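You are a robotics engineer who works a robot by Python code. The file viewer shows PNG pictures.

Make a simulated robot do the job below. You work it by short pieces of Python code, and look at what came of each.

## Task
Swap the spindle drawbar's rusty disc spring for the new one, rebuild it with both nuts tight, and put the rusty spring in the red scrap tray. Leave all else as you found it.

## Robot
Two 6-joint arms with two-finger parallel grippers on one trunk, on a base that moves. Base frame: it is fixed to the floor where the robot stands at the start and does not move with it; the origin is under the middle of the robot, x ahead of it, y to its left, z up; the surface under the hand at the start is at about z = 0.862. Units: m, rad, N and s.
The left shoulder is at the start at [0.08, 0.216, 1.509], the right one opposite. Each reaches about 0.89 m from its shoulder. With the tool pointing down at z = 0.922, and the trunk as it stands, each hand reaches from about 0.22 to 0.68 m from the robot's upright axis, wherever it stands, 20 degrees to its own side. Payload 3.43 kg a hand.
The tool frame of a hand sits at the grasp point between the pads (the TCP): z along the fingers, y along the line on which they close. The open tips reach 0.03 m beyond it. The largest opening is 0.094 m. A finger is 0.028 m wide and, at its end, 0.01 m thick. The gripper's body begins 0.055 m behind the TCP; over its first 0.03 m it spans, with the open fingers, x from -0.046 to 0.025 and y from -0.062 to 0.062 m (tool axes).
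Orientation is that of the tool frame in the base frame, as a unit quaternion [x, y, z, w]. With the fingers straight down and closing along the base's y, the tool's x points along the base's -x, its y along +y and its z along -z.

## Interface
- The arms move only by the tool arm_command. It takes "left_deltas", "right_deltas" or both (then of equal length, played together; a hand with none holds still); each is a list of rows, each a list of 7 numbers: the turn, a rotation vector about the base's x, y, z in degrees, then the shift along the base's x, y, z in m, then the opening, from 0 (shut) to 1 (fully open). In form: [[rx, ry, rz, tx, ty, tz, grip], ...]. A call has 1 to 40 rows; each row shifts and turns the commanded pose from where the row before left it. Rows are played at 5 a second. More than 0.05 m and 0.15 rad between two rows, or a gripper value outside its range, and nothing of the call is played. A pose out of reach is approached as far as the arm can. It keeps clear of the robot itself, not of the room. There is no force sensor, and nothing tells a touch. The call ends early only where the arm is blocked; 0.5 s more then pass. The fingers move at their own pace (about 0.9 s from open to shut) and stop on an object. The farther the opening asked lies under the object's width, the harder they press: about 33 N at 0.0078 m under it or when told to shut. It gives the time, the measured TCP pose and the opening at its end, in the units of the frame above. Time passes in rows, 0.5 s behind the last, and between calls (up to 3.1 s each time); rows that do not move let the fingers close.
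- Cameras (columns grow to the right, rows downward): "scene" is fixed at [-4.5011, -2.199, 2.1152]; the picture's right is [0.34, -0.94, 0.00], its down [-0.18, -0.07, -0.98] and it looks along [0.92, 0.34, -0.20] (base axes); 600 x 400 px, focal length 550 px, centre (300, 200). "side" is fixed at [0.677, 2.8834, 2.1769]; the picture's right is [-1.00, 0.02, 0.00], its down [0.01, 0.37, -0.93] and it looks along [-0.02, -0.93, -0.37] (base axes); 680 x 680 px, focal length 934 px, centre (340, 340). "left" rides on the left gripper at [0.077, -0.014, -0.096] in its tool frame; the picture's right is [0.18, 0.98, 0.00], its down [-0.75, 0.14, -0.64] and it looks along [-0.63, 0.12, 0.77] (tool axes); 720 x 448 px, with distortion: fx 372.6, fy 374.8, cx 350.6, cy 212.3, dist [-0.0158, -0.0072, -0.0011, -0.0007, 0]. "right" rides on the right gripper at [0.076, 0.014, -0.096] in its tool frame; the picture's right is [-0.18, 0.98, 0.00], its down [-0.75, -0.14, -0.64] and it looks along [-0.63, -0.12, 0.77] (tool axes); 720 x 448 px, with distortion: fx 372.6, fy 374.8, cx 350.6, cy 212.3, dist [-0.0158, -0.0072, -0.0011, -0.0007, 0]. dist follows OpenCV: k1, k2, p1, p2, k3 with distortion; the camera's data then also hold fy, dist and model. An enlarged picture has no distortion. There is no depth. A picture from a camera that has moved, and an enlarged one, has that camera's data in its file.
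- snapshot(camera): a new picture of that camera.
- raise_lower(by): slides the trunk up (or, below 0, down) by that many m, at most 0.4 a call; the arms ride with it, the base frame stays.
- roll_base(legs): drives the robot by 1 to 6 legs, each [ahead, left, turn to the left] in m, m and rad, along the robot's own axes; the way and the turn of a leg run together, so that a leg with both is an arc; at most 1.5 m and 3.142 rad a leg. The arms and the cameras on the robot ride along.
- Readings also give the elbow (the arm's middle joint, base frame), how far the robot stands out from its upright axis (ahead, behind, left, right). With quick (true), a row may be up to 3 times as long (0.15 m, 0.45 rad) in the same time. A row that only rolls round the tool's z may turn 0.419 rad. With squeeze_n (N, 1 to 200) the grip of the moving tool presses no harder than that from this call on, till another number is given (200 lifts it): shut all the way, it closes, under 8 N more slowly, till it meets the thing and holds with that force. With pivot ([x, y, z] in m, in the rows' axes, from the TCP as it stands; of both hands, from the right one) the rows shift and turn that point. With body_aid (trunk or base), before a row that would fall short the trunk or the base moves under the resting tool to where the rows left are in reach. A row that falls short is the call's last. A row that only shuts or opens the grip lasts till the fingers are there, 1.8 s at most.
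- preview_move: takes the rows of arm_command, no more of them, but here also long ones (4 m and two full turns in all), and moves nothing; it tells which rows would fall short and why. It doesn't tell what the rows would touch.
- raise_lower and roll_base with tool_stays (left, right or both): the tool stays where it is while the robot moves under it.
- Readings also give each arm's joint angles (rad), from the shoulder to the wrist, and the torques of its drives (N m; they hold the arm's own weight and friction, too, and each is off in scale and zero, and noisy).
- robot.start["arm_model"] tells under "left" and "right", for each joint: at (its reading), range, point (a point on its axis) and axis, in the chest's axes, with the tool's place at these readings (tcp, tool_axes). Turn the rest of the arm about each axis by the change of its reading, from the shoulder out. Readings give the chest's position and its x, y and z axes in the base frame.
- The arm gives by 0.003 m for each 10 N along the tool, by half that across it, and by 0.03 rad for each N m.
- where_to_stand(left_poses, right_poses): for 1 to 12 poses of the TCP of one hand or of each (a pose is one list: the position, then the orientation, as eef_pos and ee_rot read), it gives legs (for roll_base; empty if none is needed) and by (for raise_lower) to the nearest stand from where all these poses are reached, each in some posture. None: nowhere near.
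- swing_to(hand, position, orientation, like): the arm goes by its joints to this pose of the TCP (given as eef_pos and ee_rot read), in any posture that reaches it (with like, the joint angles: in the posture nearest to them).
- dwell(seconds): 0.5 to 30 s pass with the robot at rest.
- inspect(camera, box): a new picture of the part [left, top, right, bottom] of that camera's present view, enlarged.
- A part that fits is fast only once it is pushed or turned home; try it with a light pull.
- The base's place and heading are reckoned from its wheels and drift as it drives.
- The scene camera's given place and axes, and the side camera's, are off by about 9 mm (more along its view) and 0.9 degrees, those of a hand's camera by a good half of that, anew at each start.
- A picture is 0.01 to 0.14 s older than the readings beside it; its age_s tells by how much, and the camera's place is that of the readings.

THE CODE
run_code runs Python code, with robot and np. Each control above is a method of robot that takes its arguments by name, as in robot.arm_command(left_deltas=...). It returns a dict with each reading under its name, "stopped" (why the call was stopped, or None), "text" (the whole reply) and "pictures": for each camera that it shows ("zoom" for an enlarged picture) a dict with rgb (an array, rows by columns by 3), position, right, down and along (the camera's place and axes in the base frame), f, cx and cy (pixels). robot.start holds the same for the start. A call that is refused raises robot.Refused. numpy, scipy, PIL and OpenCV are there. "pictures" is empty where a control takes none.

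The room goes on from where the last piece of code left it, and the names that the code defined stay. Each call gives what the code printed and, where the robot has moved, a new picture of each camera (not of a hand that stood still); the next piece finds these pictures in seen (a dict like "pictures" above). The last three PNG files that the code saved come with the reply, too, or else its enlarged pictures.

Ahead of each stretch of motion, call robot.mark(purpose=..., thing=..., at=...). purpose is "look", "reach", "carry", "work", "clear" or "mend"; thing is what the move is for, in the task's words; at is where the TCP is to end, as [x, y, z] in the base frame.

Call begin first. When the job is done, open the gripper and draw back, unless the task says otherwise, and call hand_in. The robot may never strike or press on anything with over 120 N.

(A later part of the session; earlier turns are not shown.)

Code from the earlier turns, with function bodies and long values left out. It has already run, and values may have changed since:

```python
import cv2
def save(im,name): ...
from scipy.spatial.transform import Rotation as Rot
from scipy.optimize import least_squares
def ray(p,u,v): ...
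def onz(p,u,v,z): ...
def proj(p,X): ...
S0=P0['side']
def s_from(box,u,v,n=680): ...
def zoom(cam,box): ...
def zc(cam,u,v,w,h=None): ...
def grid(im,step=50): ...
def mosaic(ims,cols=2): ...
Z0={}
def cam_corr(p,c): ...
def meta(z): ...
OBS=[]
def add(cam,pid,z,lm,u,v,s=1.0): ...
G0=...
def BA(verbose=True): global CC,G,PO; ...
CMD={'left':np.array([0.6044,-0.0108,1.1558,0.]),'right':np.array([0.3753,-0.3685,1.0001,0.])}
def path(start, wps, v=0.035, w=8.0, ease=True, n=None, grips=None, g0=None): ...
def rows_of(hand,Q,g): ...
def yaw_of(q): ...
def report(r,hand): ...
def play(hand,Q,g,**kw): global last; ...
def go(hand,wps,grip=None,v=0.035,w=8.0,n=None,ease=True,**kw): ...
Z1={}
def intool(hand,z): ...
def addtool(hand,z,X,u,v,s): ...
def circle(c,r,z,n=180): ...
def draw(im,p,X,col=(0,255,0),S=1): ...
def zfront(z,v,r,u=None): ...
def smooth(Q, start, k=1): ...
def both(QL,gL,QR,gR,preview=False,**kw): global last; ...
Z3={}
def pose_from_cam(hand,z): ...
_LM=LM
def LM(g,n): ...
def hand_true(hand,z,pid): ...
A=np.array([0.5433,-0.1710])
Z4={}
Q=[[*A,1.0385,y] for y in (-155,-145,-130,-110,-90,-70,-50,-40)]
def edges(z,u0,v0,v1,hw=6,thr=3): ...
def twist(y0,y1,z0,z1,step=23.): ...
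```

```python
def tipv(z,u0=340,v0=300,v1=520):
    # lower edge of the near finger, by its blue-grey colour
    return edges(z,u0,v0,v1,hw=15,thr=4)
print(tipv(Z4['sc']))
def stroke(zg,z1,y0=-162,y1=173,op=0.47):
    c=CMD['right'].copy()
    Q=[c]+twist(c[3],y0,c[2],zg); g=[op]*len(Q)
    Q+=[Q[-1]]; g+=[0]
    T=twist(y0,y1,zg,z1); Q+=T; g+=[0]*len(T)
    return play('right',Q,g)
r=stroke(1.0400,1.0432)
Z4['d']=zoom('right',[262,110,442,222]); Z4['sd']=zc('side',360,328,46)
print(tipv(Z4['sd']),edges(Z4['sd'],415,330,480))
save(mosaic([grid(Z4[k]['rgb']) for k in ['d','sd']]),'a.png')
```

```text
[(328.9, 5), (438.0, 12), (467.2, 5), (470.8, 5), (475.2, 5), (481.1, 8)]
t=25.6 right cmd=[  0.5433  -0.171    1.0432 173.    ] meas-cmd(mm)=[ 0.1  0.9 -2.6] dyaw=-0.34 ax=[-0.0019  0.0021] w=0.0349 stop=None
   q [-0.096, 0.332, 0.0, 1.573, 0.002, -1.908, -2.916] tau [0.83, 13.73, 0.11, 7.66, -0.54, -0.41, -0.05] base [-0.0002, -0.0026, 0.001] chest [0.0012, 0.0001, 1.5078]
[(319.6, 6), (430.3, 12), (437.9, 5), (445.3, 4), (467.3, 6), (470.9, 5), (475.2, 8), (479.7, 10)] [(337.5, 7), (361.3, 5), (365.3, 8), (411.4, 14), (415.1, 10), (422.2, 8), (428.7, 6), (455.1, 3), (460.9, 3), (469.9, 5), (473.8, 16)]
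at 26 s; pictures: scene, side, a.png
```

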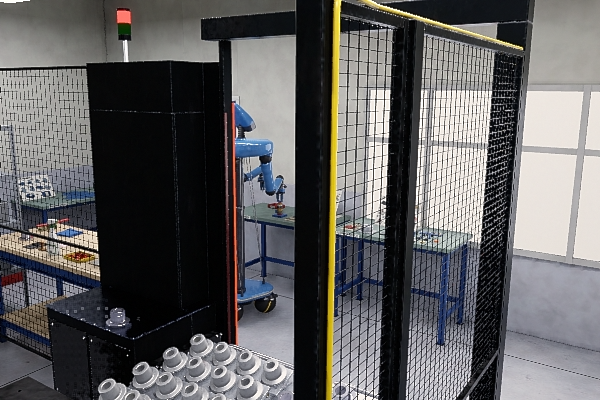

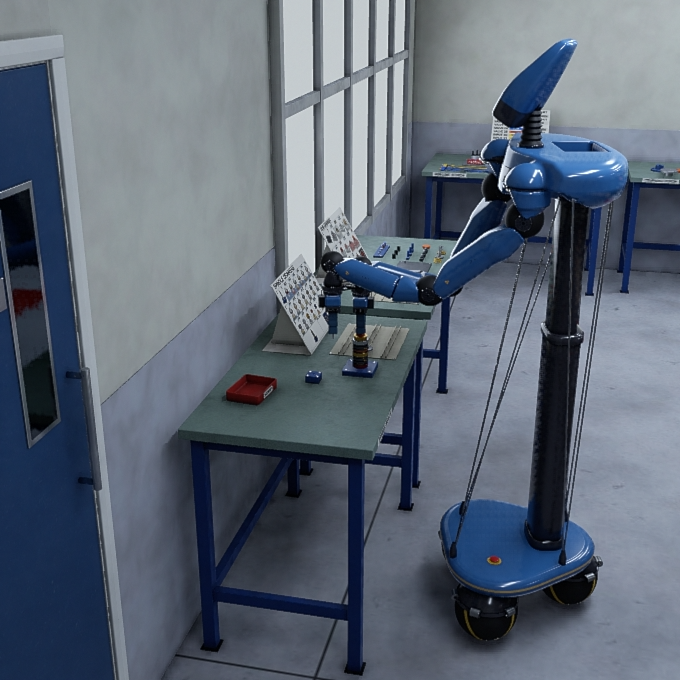

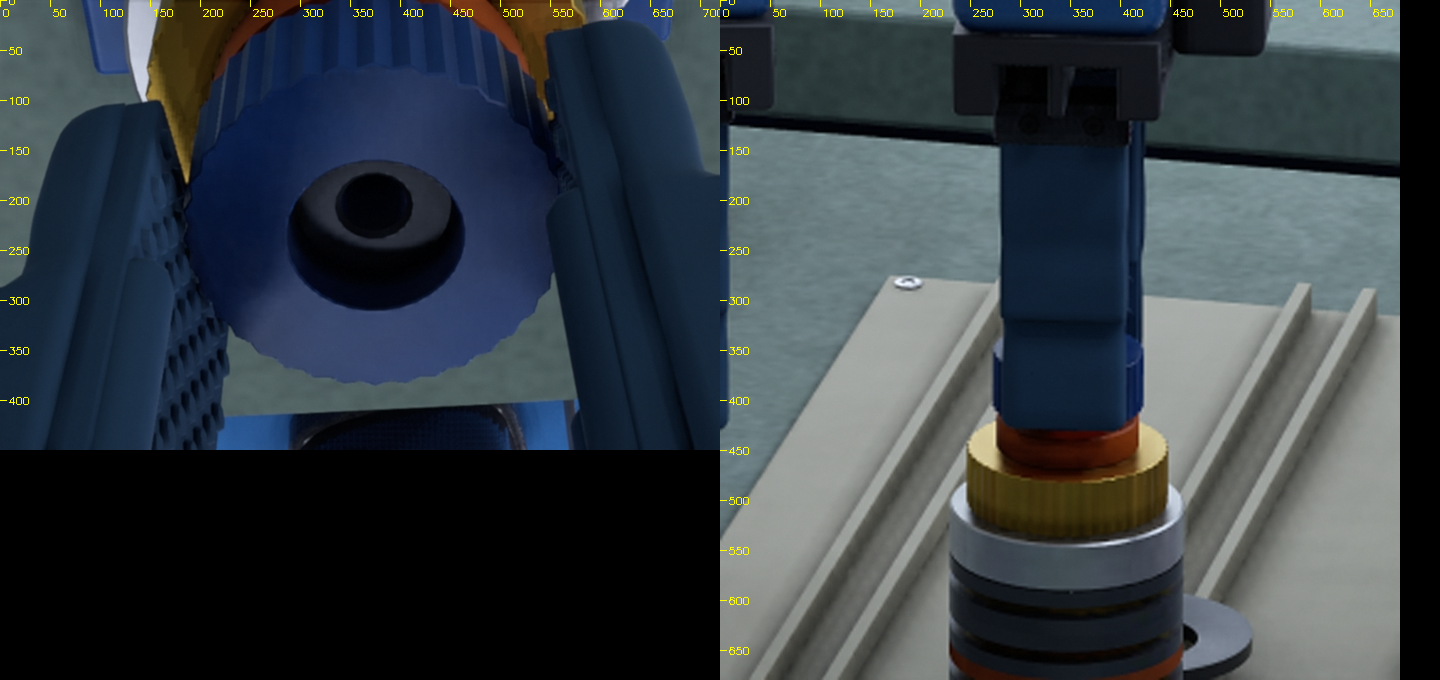

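```python
def shift_between(za,zb,box,maxs=25):
    x0,y0,x1,y1=box
    a=za['rgb'][y0:y1,x0:x1]; b=zb['rgb'][y0-maxs:y1+maxs,x0-3:x1+3]
    m=cv2.matchTemplate(b,a,cv2.TM_CCOEFF_NORMED); j,i=np.unravel_index(m.argmax(),m.shape)
    d=0
    if 0<j<m.shape[0]-1: d=0.5*(m[j-1,i]-m[j+1,i])/(m[j-1,i]-2*m[j,i]+m[j+1,i])
    return -(j+d-maxs)/3.92, m.max()   # mm upward
def step_v(z):
    e=[a for a,b in edges(z,340,250,345,hw=15,thr=3.5)]; return e
print(shift_between(Z3['s'],Z4['sc'],(410,352,430,412)),shift_between(Z4['sc'],Z4['sd'],(410,335,430,412)))
zg=1.0412; prev=Z4['sd']; nstroke=2; HIST=[]
for k in range(3):
    r=stroke(zg,zg+0.0036); nstroke+=1
    s=zc('side',360,328,46); h=zoom('right',[262,110,442,222]); HIST.append((s,h))
    d=shift_between(prev,s,(410,325,430,400)); print(nstroke,'nut rise',d,tipv(s,v0=250))
    prev=s; zg+=0.0014
    if d[0]>2.1 or r['stopped']: break
save(mosaic([grid(h['rgb']),grid(s['rgb'])]),'a.png')
```

```text
(np.float64(0.9558457957238568), np.float32(0.8579376)) (np.float64(1.2660136408343607), np.float32(0.98385155))
t=34.0 right cmd=[  0.5433  -0.171    1.0448 173.    ] meas-cmd(mm)=[ 0.5  0.8 -4.1] dyaw=0.00 ax=[-0.0019  0.0021] w=0.0347 stop=None
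   q [-0.096, 0.332, 0.0, 1.574, 0.002, -1.906, -2.923] tau [2.18, 15.49, -0.07, 8.43, -0.52, -0.02, -0.12] base [-0.0002, -0.0026, 0.001] chest [0.002, 0.0006, 1.5091]
3 nut rise (np.float64(1.464151765923111), np.float32(0.94835204)) [(319.2, 5), (428.4, 13), (437.9, 4), (445.0, 5), (467.3, 6), (470.8, 5), (475.3, 9), (479.5, 10), (482.6, 5)]
t=42.5 right cmd=[  0.5433  -0.171    1.0462 173.    ] meas-cmd(mm)=[ 0.2  0.4 -1.9] dyaw=0.00 ax=[-0.006   0.0004] w=0.0351 stop=None
   q [-0.098, 0.337, 0.0, 1.573, 0.002, -1.916, -2.923] tau [1.98, 15.94, 0.07, 8.36, -0.74, 0.13, -0.1] base [-0.0002, -0.0027, 0.001] chest [0.0009, -0.0004, 1.5083]
4 nut rise (np.float64(1.1256283263162692), np.float32(0.97322714)) [(311.6, 5), (420.8, 14), (426.7, 9), (438.8, 4), (467.3, 7), (470.8, 5), (475.3, 8), (479.5, 11), (482.8, 6)]
t=50.7 right cmd=[  0.5433  -0.171    1.0476 173.    ] meas-cmd(mm)=[ 0.3  0.8 -1.1] dyaw=0.00 ax=[-0.0056  0.0064] w=0.0349 stop=None
   q [-0.093, 0.335, 0.0, 1.581, 0.007, -1.92, -2.925] tau [2.16, 14.09, -0.08, 7.68, -0.58, -0.15, -0.05] base [-0.0002, -0.0026, 0.001] chest [0.0007, -0.0002, 1.5083]
5 nut rise (np.float64(2.98981283392225), np.float32(0.97632605)) [(300.0, 6), (410.6, 11), (426.4, 7), (437.9, 7), (467.3, 7), (470.7, 5), (475.5, 8), (479.5, 12), (482.8, 8)]
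at 51 s; pictures: scene, right, side, a.png
```

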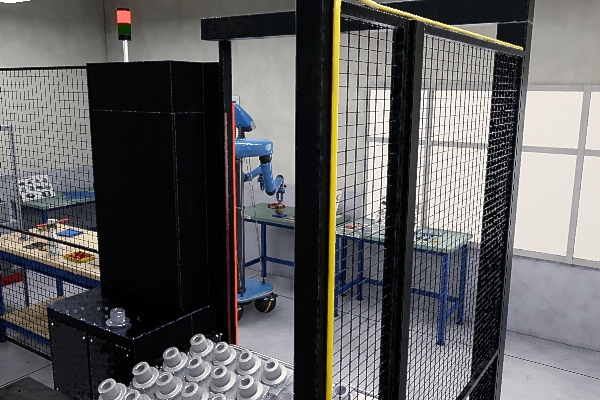

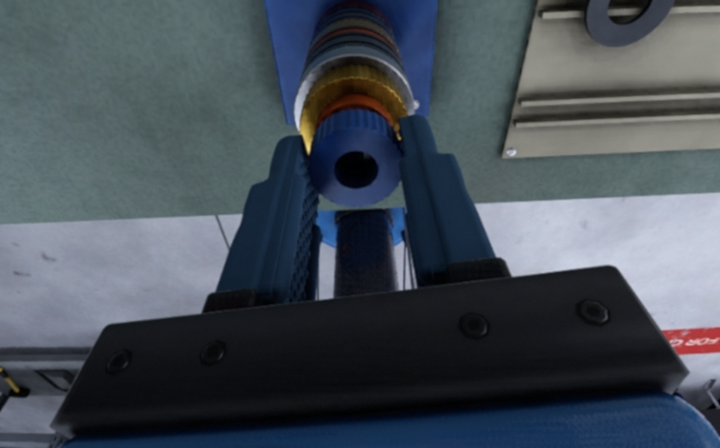

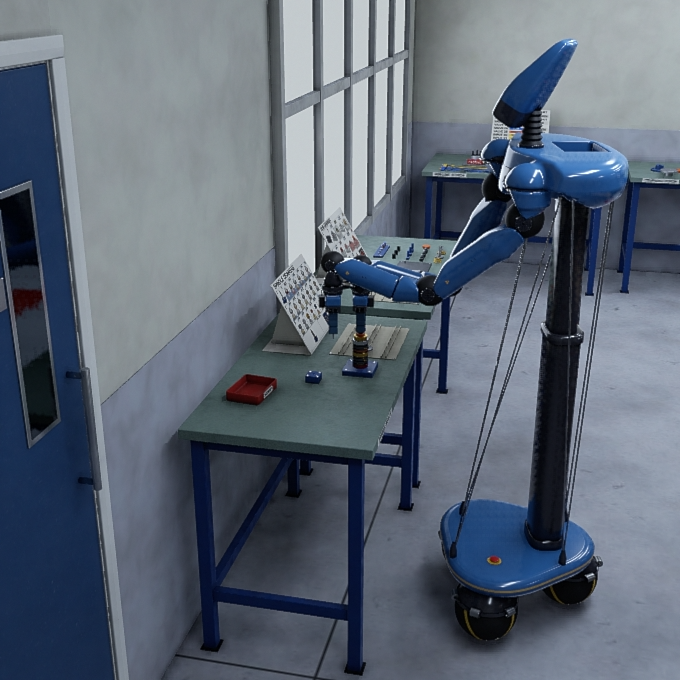

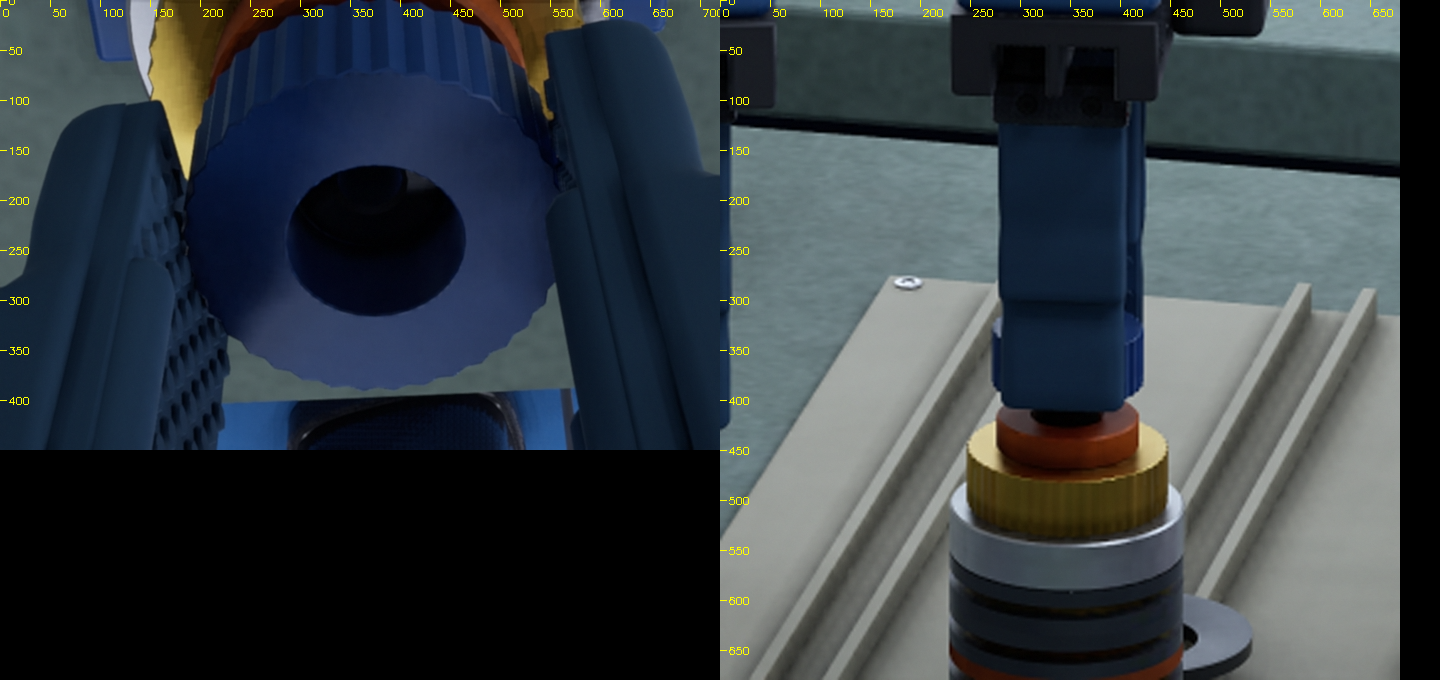

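```python
def tri(obs):
    M=np.zeros((3,3)); b=np.zeros(3)
    for p,u,v in obs:
        o,d=ray(p,u,v); Pm=np.eye(3)-np.outer(d,d); M+=Pm; b+=Pm@o
    X=np.linalg.solve(M,b); return X,[np.round(proj(p,X)[0]-[u,v],1) for p,u,v in obs]
def C(z,cam,pid=None): return cam_corr(z,CC[cam]+(PO[pid] if pid else 0))
e1=np.array([np.cos(G['tyaw']),np.sin(G['tyaw'])]); e2=np.array([-e1[1],e1[0]]); T0=np.array([G['tx'],G['ty']])
def tray(X): return np.r_[(X[:2]-T0)@e1,(X[:2]-T0)@e2,X[2]]
def untray(a,b): return T0+a*e1+b*e2
# rail end tops, middle pair (+y end): seen from r1 and r0
z=zoom('side',[350,335,410,375]); 
X,e=tri([(C(Z3['sp'],'right','r1'),51,183),(C(Z0['r_sp'],'right','r0'),620,178)]); print(tray(X),e)
for zz in(0.872,0.873,0.874,0.875):
    print(zz,'mid',[tray(onz(C(Z3['sp'],'right','r1'),*q,zz))[:2] for q in [(124,77),(51,183)]],
      'near',[tray(onz(C(Z3['t'],'right','r1'),*q,zz))[:2] for q in [(615,204),(531,260)]],
      'far',tray(onz(C(Z1['t'],'left','l1'),410,97,zz))[:2])
ps=C(Z0['s_base'],'side')
for top,bot in[((23,139),(23,166)),((93,144),(93,171)),((650,194),(650,220))]:
    B=onz(ps,*bot,0.865); o,d=ray(ps,*top); t=(B[1]-o[1])/d[1]; print(tray(B),(o+t*d)[2])
save(grid(Z0['r_sp']['rgb']),'a.png')
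```

```text
[-0.0077  0.152   0.8632] [array([45.3, -7.6]), array([ 40. , -30.3])]
0.872 mid [array([0.0085, 0.1633]), array([-0.0099,  0.1629])] near [array([-0.0712, -0.1638]), array([-0.0893, -0.1639])] far [0.0895 0.1613]
0.873 mid [array([0.0086, 0.1638]), array([-0.0097,  0.1634])] near [array([-0.0708, -0.1622]), array([-0.0888, -0.1622])] far [0.0889 0.1616]
0.874 mid [array([0.0088, 0.1644]), array([-0.0095,  0.164 ])] near [array([-0.0704, -0.1605]), array([-0.0883, -0.1605])] far [0.0883 0.1619]
0.875 mid [array([0.0089, 0.1649]), array([-0.0092,  0.1645])] near [array([-0.0699, -0.1588]), array([-0.0878, -0.1589])] far [0.0878 0.1622]
[0.0891 0.1616 0.865 ] 0.8723096965378219
[0.0713 0.1609 0.865 ] 0.8723042994369088
[-0.0707  0.1611  0.865 ] 0.8719834343689499
at 51 s; pictures: a.png
```

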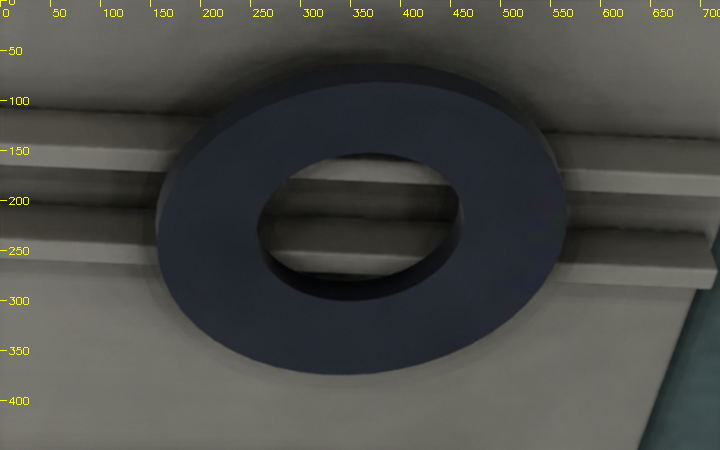

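```python
from scipy.ndimage import map_coordinates, gaussian_filter
def edge_pts(z,p,c,r,h,a0=0,a1=360,win=8,n=60,thr=1.0):
    im=gaussian_filter(z['rgb'].astype(float),(1,1,0)); a=np.radians(np.linspace(a0,a1,n))
    f=lambda a:proj(p,np.c_[c[0]+r*np.cos(a),c[1]+r*np.sin(a),np.full(len(a),h)])
    uv=f(a); t=f(a+1e-3)-uv; t/=np.linalg.norm(t,axis=1)[:,None]; nr=np.c_[-t[:,1],t[:,0]]
    s=np.arange(-win,win+.01,.25); out=[]
    for q,nn in zip(uv,nr):
        P=q+s[:,None]*nn-0.5
        if P.min()<1 or P[:,0].max()>im.shape[1]-2 or P[:,1].max()>im.shape[0]-2: continue
        v=np.stack([map_coordinates(im[...,k],[P[:,1],P[:,0]],order=1) for k in range(3)],1)
        g=gaussian_filter(np.linalg.norm(np.gradient(v,axis=0),axis=1)*4,2); i=g.argmax()
        if g[i]>thr and 0<i<len(s)-1: out.append(q+s[i]*nn)
    return np.array(out)
def backres(p,pts,c,r,h):
    X=np.array([onz(p,u,v,h) for u,v in pts]); return np.linalg.norm(X[:,:2]-c,axis=1)-r
def overlay(z,p,circs,pts=()):
    im=z['rgb'].copy()
    for c,r,h in circs: draw(im,p,circle(c,r,h,240))
    for P in pts:
        for u,v in P: cv2.circle(im,(int(u),int(v)),1,(255,0,0),-1)
    return im
def camaz(p,c): d=p['position'][:2]-c; return np.degrees(np.arctan2(d[1],d[0]))
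p0=C(Z0['r_sp'],'right','r0'); p1=C(Z3['sp'],'right','r1')
c=onz(p1,368,275,0.878)[:2]; print(c,onz(p0,360,227,0.878))
x=np.array([*c,.0276,.878,.0135,.8767])
for it,win in enumerate((9,5,3)):
    D=[]
    for z,p in((Z0['r_sp'],p0),(Z3['sp'],p1)):
        az=camaz(p,x[:2])
        D.append((p,edge_pts(z,p,x[:2],x[2],x[3],win=win,thr=.6),edge_pts(z,p,x[:2],x[4],x[5],win=win,thr=.6)))
    f=lambda x:np.concatenate([np.r_[backres(p,a,x[:2],x[2],x[3]),backres(p,b,x[:2],x[4],x[5])] for p,a,b in D])*1e3
    s=least_squares(f,x,loss='soft_l1',f_scale=.15,x_scale=1e-3); x=s.x; print(x,np.median(abs(s.fun)))
NEW=x[:2].copy(); print(tray(np.r_[NEW,0]))
save(mosaic([overlay(z,p,[(x[:2],x[2],x[3]),(x[:2],x[4],x[5])],d[1:]) for (z,p),d in zip(((Z0['r_sp'],p0),(Z3['sp'],p1)),D)]),'a.png')
```

```text
[ 0.5179 -0.351 ] [ 0.5146 -0.3508  0.878 ]
[ 0.5166 -0.3509  0.0279  0.8781  0.0138  0.8769] 0.13205739338405936
[ 0.5163 -0.3509  0.0279  0.8783  0.0141  0.8767] 0.05575756532754522
[ 0.5163 -0.3508  0.0279  0.8783  0.0141  0.8767] 0.04229246701560347
[-0.0021  0.1085  0.    ]
at 51 s; pictures: a.png
```

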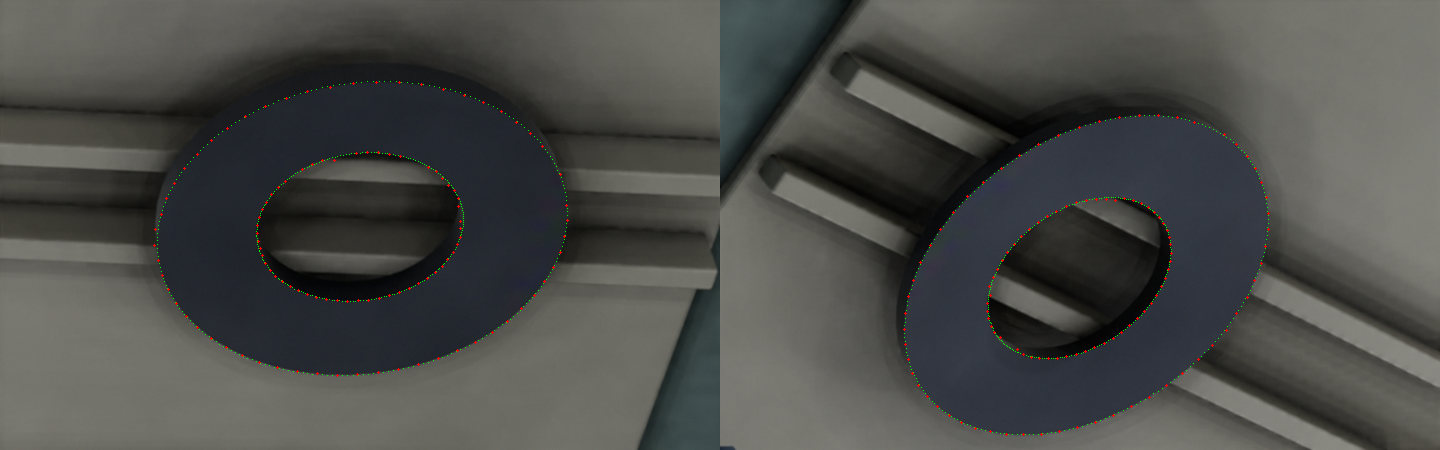

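```python
YR=75.6
SLOT={'blue':untray(-.080,-0.01),'orange':untray(-.080,0.055),'gold':untray(-.080,0.125),'pack':untray(0,-0.035),'rusty':untray(0,0.04)}
print(SLOT)
def spline(start,wps,v=0.04,w=8.0,rad=0.03):
    # polyline with rounded corners, eased; returns rows
    P=np.array([start]+[list(p) for p in wps],float); pts=[P[0]]
    for i in range(1,len(P)-1):
        a,b,c=P[i-1],P[i],P[i+1]; la=np.linalg.norm((b-a)[:3]); lc=np.linalg.norm((c-b)[:3])
        r_=rad[i-1] if np.ndim(rad) else rad
        pa=b+(a-b)*min(.5,r_/max(la,1e-9)); pc=b+(c-b)*min(.5,r_/max(lc,1e-9))
        for t in np.linspace(0,1,7): pts.append((1-t)**2*pa+2*t*(1-t)*b+t*t*pc)
    pts.append(P[-1]); return path(pts[0],pts[1:],v,w)[0]
def lin(a,b,n,ease=None):
    wt=np.ones(n) if ease is None else np.array(ease,float); s=np.cumsum(wt)/wt.sum()
    return np.array(a,float)+s[:,None]*(np.array(b,float)-np.array(a,float))
def off_shaft_to(slot,zplace,ztop=1.066,nup=3,y1=YR):
    c=CMD['right'].copy(); top=np.r_[c[:2],ztop,c[3]]
    d=(slot-c[:2])/np.linalg.norm(slot-c[:2])
    Q1=lin(c,top,nup)
    Q2=spline(top,[[*(c[:2]+0.075*d),ztop-0.006,c[3]+(y1-c[3])*.25],[*slot,zplace+0.06,y1],[*slot,zplace+0.008,y1]],rad=[.03,.04])
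    Q3=lin(Q2[-1],[*slot,zplace,y1],2,[2,1])
    return np.vstack([Q1,Q2,Q3])
Q=off_shaft_to(SLOT['blue'],0.9060)
print(len(Q),robot.preview_move(right_deltas=rows_of('right',Q,0))['text'])
robot.mark(purpose='carry',thing='blue lock nut to the rack',at=[*SLOT['blue'],0.906])
r=play('right',Q,0)
def hz(): return zoom('right',[242,90,462,227])
def sz(X,w=46):
    u,v=proj(cam_corr(S0,CC['side']),X)[0]; return zc('side',u,v,w)
h=hz(); s=sz([*SLOT['blue'],0.89]); save(mosaic([grid(h['rgb']),grid(s['rgb'])]),'a.png')
```

```text
{'blue': array([ 0.4114, -0.4463]), 'orange': array([ 0.4275, -0.3833]), 'gold': array([ 0.4449, -0.3155]), 'pack': array([ 0.4827, -0.4903]), 'rusty': array([ 0.5013, -0.4177])}
20 every row is in reach
t=54.9 right cmd=[ 0.4114 -0.4463  0.906  75.6   ] meas-cmd(mm)=[ 0.7 -0.1 -1.3] dyaw=-0.30 ax=[0. 0.] w=0.0349 stop=None
   q [0.609, 0.141, 0.0, 1.403, 0.002, -1.545, -1.923] tau [0.46, 10.01, 0.07, 6.23, -0.13, 0.13, -0.05] base [-0.0002, -0.0026, 0.001] chest [-0.0005, 0.0, 1.5083]
at 55 s; pictures: scene, right, side, a.png
```

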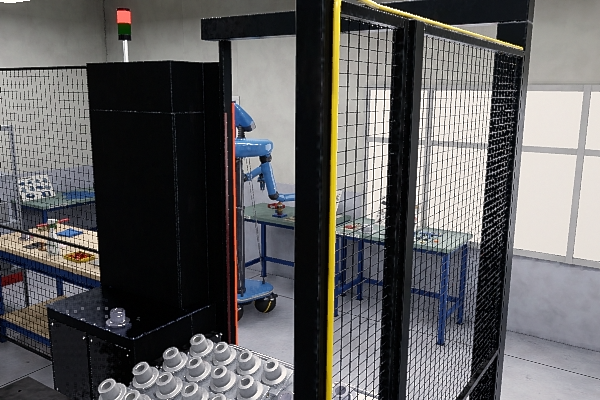

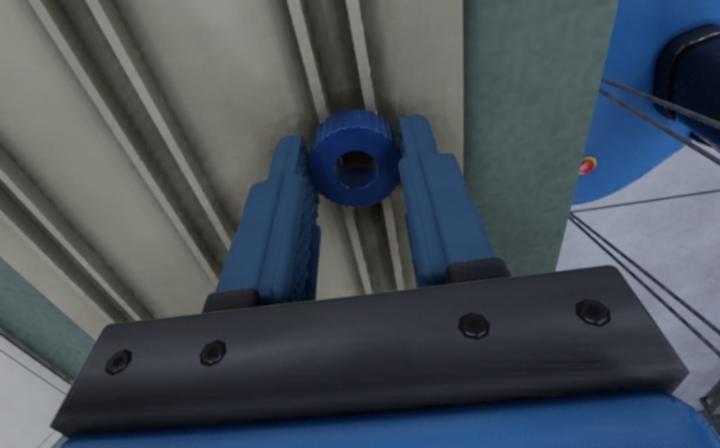

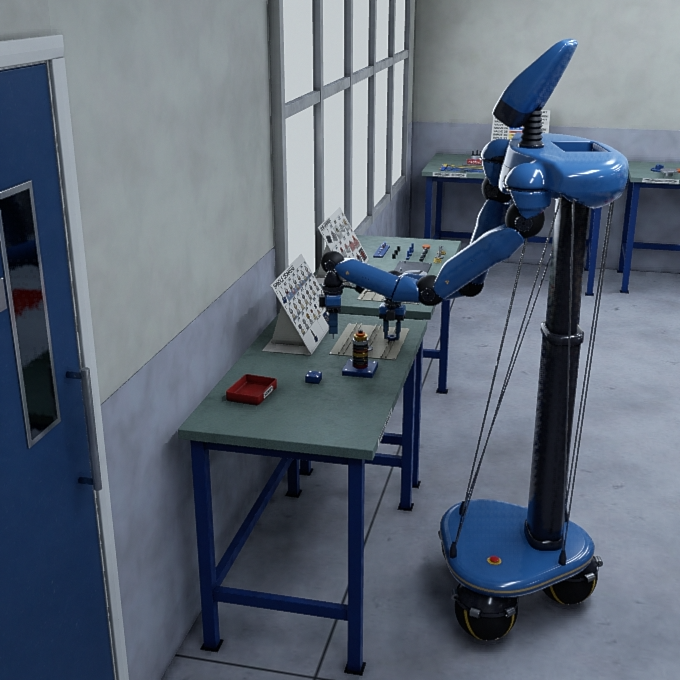

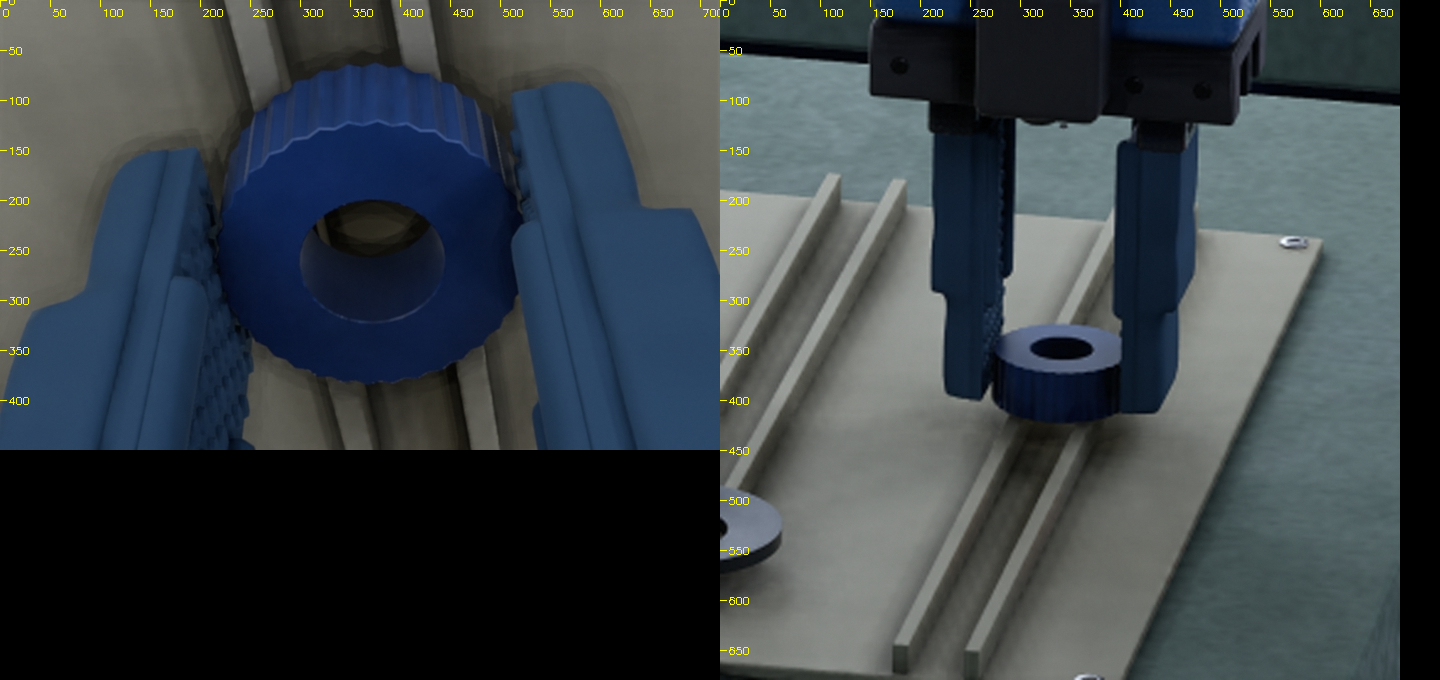

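```python
HOLD={'blue':(h,CMD['right'].copy())}
def to_shaft(zend,y1=YR,ztop=1.066,ndown=None,xy=None):
    xy=A if xy is None else xy
    c=CMD['right'].copy(); d=(c[:2]-xy)/np.linalg.norm(c[:2]-xy)
    Q2=spline(c,[[*c[:2],c[2]+0.07,c[3]+(y1-c[3])*0.0],[*(xy+0.085*d),ztop-0.004,c[3]+(y1-c[3])*.75],[*xy,ztop,y1]],rad=[.04,.03])
    if zend>=ztop: return Q2
    n=ndown or max(2,int(np.ceil((ztop-zend)/0.012)))
    return np.vstack([Q2,lin(Q2[-1],[*xy,zend,y1],n,[1]*(n-1)+[.5])])
Q=np.vstack([CMD['right'],to_shaft(1.0305)])
print(len(Q),robot.preview_move(right_deltas=rows_of('right',Q,0.53))['text'])
robot.mark(purpose='reach',thing='orange lock washer',at=[*A,1.0305])
r=play('right',Q,0.53)
def ss(): return zc('side',360,328,46)
h=hz(); s=ss(); save(mosaic([grid(h['rgb']),grid(s['rgb'])]),'a.png')
```

```text
16 every row is in reach
t=59.0 right cmd=[ 0.5433 -0.171   1.0305 75.6   ] meas-cmd(mm)=[-0.3 -1.4 -3.2] dyaw=-0.30 ax=[-0.0028  0.0004] w=0.0496 stop=None
   q [-0.094, 0.323, 0.0, 1.543, 0.0, -1.864, -1.218] tau [0.71, 13.53, -0.06, 7.58, -0.09, 0.01, -0.05] base [-0.0002, -0.0026, 0.001] chest [0.0019, -0.0005, 1.509]
at 59 s; pictures: scene, right, side, a.png
```

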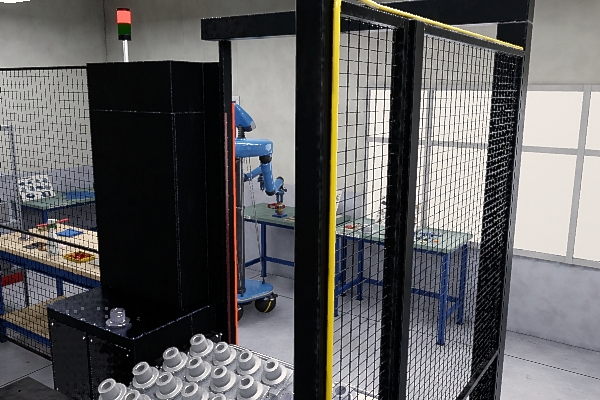

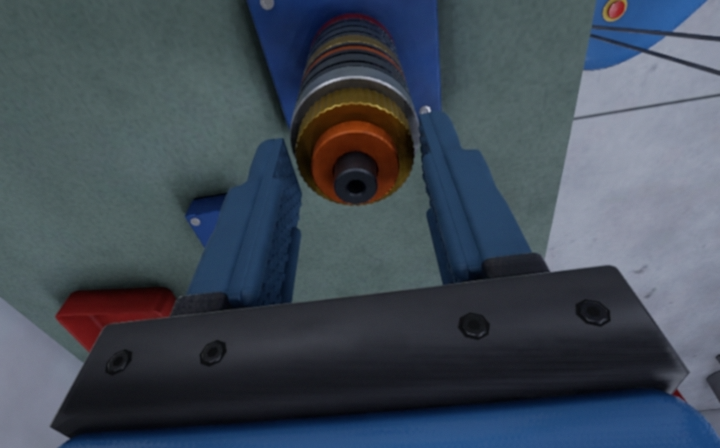

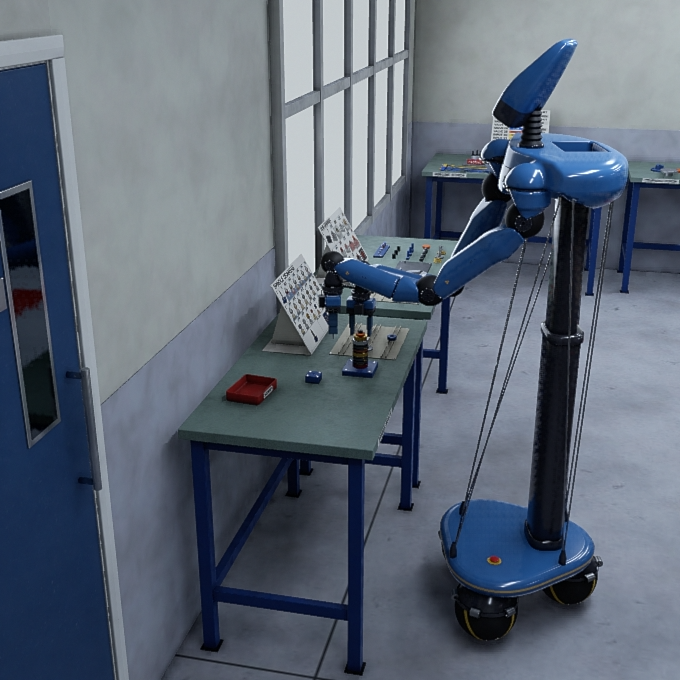

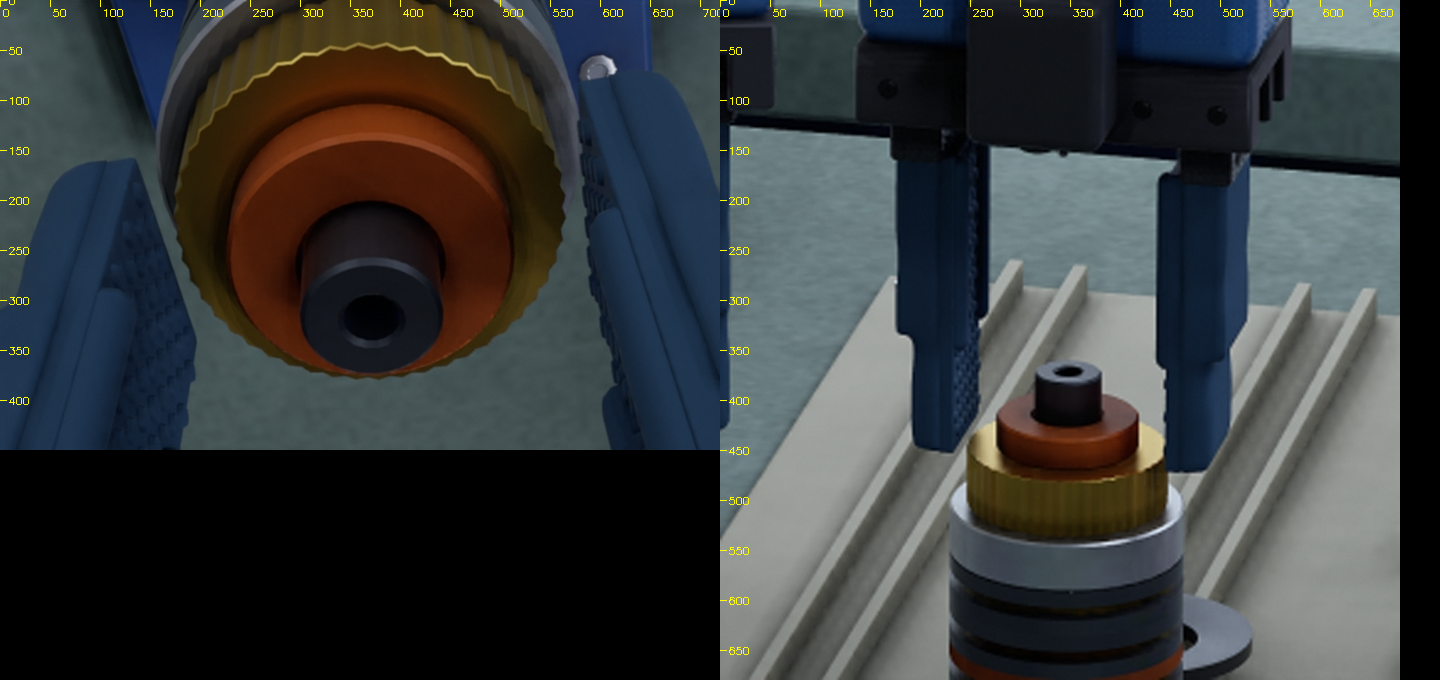

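```python
AXT=np.array([G['bx'],G['by']])
def Rz(y): return Rot.from_euler('z',y,degrees=True).as_matrix()
def handcam(hand,z,pos,R):
    m=cam_corr(intool(hand,z),CC[hand]); q=dict(m)
    q['position']=np.array(pos)+R@m['position']
    for k in('right','down','along'): q[k]=R@m[k]
    return q
def Rread(hand,r=None):
    r=r or last; return Rot.from_quat(r[hand+'_ee_rot']).as_matrix()@np.diag([-1,1,-1])
def tip_edges(s,pos,yaw,w):
    # z of the finger tips from their lower edges facing the side camera (hand at about yaw 75)
    p=C(s,'side'); out=[]
    for sg in(-1,1):
        X=np.array(pos)+Rz(yaw)@np.array([0.013,sg*(w/2+0.005),-0.03]); u,v=proj(p,X)[0]
        e=edges(s,int(u),int(v)-18,int(v)+18,hw=5,thr=3); vv=max(e,key=lambda t:t[1])[0]+.5
        out.append(X[2]-(vv-v)/3.92e3)
    return np.array(out)
print('tip z',tip_edges(s,[*AXT,1.029],75.6,0.0496))
print(pose_from_cam('right',h))
# shaft top: triangulate hole centre from r1 and side
X,e=tri([(C(Z3['top'],'right','r1'),368.5,217.5),(C(s,'side'),348,372.5)]); print('shaft top',X,e)
p=handcam('right',h,[*AXT,1.029],Rread('right'))
print(proj(p,[*AXT,X[2]]),proj(p,LM(G,'b-+')))
print(last['right_eef_pos'],robot.snapshot(camera='side')['text'])
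```

```text
tip z [0.9991 0.9988]
(array([ 0.5414, -0.172 ,  1.0274]), array([75.2455,  0.1197, -0.0771]))
shaft top [ 0.5437 -0.1713  1.0168] [array([-0. , -2.7]), array([ 0.7, -0.4])]
[[374.9975 303.1212]] [[595.4613  64.5803]]
[0.543, -0.1724, 1.0273] taken
at 59 s; pictures: none, as the robot has not moved
```

```python
def blob(z,p,X,win=30):
    # centre of a bright screw head near the projection of X
    u,v=proj(p,X)[0]; im=z['rgb'].astype(float); H,W=im.shape[:2]
    if not(win<u<W-win and win<v<H-win): return None
    x0,y0=int(u-win),int(v-win); a=im[y0:y0+2*win,x0:x0+2*win]
    m=((a[...,0]>0.6*a[...,2])&(a[...,0]>45)).astype(np.uint8)
    cs,_=cv2.findContours(m,cv2.RETR_EXTERNAL,cv2.CHAIN_APPROX_NONE)
    if not cs: return None
    c=cv2.convexHull(max(cs,key=cv2.contourArea)); M=cv2.moments(c)
    if M['m00']<30: return None
    return x0+M['m10']/M['m00']+.5,y0+M['m01']/M['m00']+.5,M['m00']
def hw(): return zoom('right',[232,0,472,149])
ha=hw(); hb=zoom('right',[292,135,412,210]); hs1=zoom('right',[230,0,350,75]); hs2=zoom('right',[370,75,490,150])
save(mosaic([grid(z['rgb']) for z in(ha,hb,hs1,hs2)]),'a.png')
```

```text
at 59 s; pictures: a.png
```

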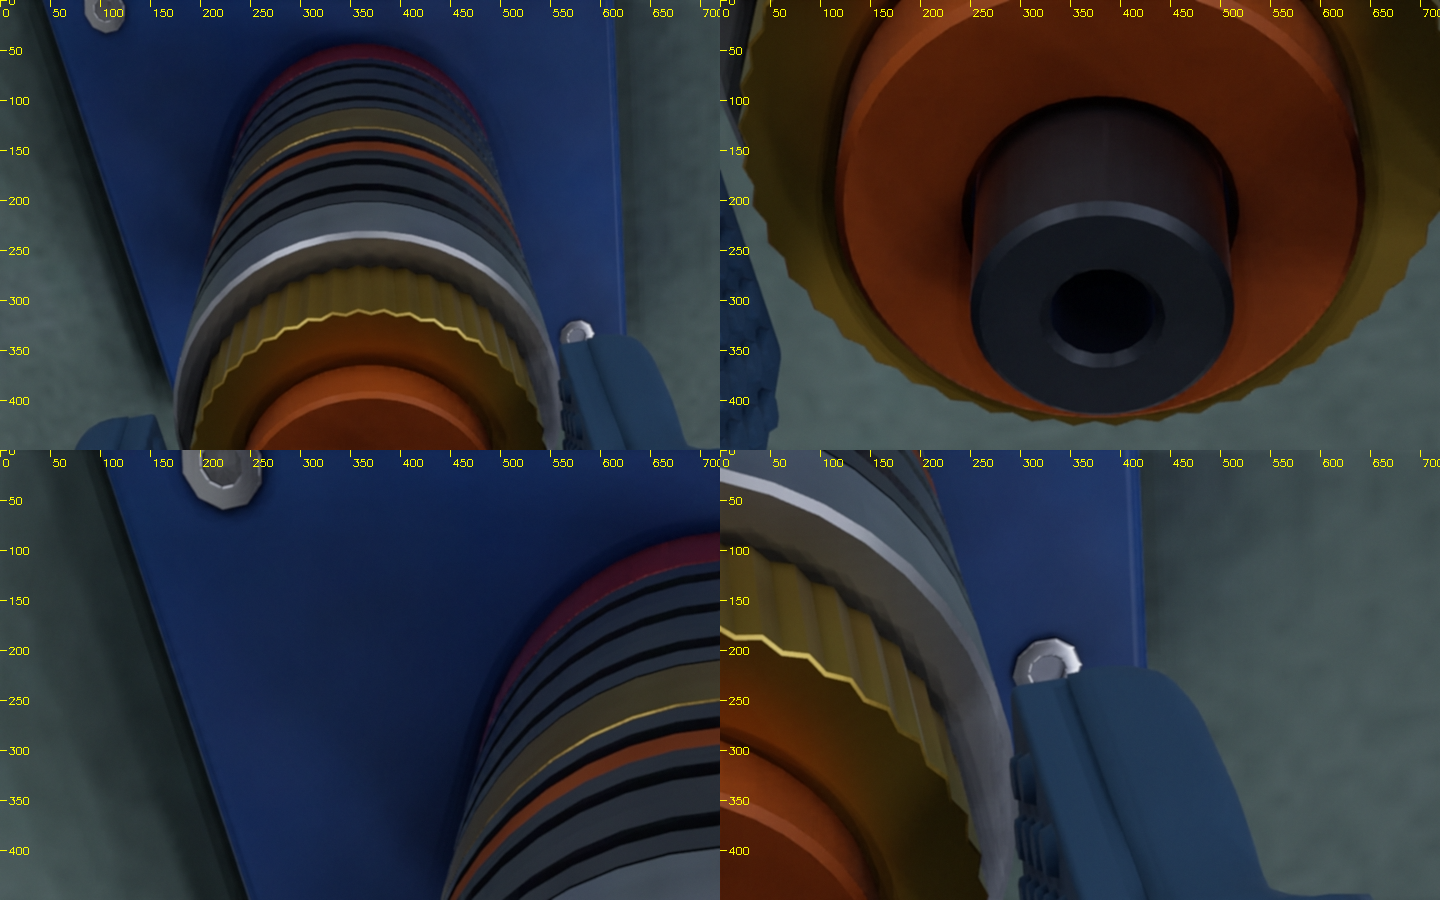

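```python
G0['shz']=1.0175
_LM2=LM
def LM(g,n):
    if isinstance(n,str) and n=='shaft': return np.array([g['bx'],g['by'],g['shz']])
    return _LM2(g,n)
add('right','r1',Z3['top'],'shaft',368,217,1.5)
add('side',None,s,'shaft',347.5,372,1)
add('right','r2',hb,'shaft',382.5,317,1.5); add('right','r2',hs1,'b+-',222,19,2); add('right','r2',hs2,'b-+',327,222,2)
BA(False)
print(hand_true('right',hb,'r2'),hand_true('right',Z3['top'],'r1'))
for o in OBS[-5:]:
    cam,pid,m,lm,u,v,_=o; print(cam,pid,lm,proj(C(m,cam,pid),LM(G,lm))[0]-[u+.5,v+.5])
```

```text
{'bx': (np.float64(0.5437), np.float64(0.4)), 'by': (np.float64(-0.1712), np.float64(0.5)), 'bz': (np.float64(0.8816), np.float64(0.6)), 'ba': (np.float64(0.043), np.float64(0.1)), 'byaw': (np.float64(-0.2507), np.float64(1.9)), 'kx': (np.float64(0.7087), np.float64(0.6)), 'ky': (np.float64(-0.0893), np.float64(0.7)), 'kz': (np.float64(0.8878), np.float64(0.7)), 'ka': (np.float64(0.017), np.float64(0.1)), 'kyaw': (np.float64(-0.2499), np.float64(4.2)), 'tx': (np.float64(0.4912), np.float64(0.6)), 'ty': (np.float64(-0.4562), np.float64(0.9)), 'tz': (np.float64(0.8658), np.float64(0.8)), 'ta': (np.float64(0.1179), np.float64(0.4)), 'tb': (np.float64(0.1576), np.float64(0.5)), 'tyaw': (np.float64(-0.2508), np.float64(1.8)), 'pinz': (np.float64(1.039), np.float64(0.5)), 'nutz': (np.float64(1.0196), np.float64(0.5)), 'shz': (np.float64(1.0169), np.float64(0.5))}
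{'side': array([-0.0056,  0.0012,  0.0005,  0.0025, -0.0005,  0.0003]), 'left': array([-0.0005, -0.0021,  0.0003,  0.002 , -0.0012, -0.0041]), 'right': array([-0.0026,  0.0002, -0.0014, -0.0013,  0.0045,  0.0024])}
{'l0': array([ 0.0003,  0.0001,  0.0001, -0.    ,  0.0001,  0.0001]), 'l1': array([ 0.0008, -0.0012, -0.0003,  0.0002,  0.    , -0.0002]), 'r0': array([-0.0002,  0.0012,  0.0011, -0.0004, -0.0002,  0.0003]), 'r1': array([ 0.    , -0.0009, -0.0003,  0.0002,  0.0008, -0.0005]), 'r2': array([-0.0012,  0.0005, -0.0008,  0.0001, -0.0006,  0.0002])}
cost 13.049136059617643
(array([ 0.5425, -0.1727,  1.0283]), array([75.215 ,  0.1267, -0.0956])) (array([ 0.5449, -0.172 ,  1.0651]), array([-160.2357,    0.0638,   -0.23  ]))
right r1 shaft [ 0.0431 -1.178 ]
side None shaft [ 0.133  -0.6689]
right r2 shaft [0.144  0.1933]
right r2 b+- [ 0.0447 -1.4601]
right r2 b-+ [-1.0922  1.3032]
at 59 s; pictures: none, as the robot has not moved
```

```python
AXT=np.array([G['bx'],G['by']])
A=np.array([0.5440,-0.1700])
g=[*A,1.0322,YR]
r=play('right',[g,g],[0.53,0.0])
h0=hz(); s0=ss()
if 0.031<r['right_width']<0.035:
    robot.mark(purpose='carry',thing='orange lock washer to the rack',at=[*SLOT['orange'],0.905])
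    r=play('right',lin(CMD['right'],[*A,1.060,YR],4,[.6,1,1.2,1.2]),0)
h=hz(); s=ss(); HOLD['orange_up']=(h,s,hw(),CMD['right'].copy(),last)
save(mosaic([grid(z['rgb']) for z in(h0,h,s0,s)]),'a.png')
```

```text
t=60.4 right cmd=[ 0.544  -0.17    1.0322 75.6   ] meas-cmd(mm)=[-0.4 -0.2 -0.8] dyaw=-0.30 ax=[-0.0028  0.0004] w=0.0325 stop=None
   q [-0.098, 0.328, 0.0, 1.539, 0.0, -1.869, -1.216] tau [0.7, 14.11, 0.03, 7.37, -0.14, 0.2, -0.02] base [-0.0002, -0.0026, 0.001] chest [0.0015, -0.0006, 1.509]
t=61.6 right cmd=[ 0.544 -0.17   1.06  75.6  ] meas-cmd(mm)=[ 0.8 -0.7 -1.2] dyaw=-0.30 ax=[-0.0028  0.0004] w=0.0325 stop=None
   q [-0.096, 0.346, 0.0, 1.607, 0.0, -1.955, -1.216] tau [0.62, 14.61, 0.06, 7.05, -0.08, -0.11, -0.02] base [-0.0002, -0.0026, 0.001] chest [0.0019, -0.0006, 1.509]
at 62 s; pictures: scene, right, side, a.png
```

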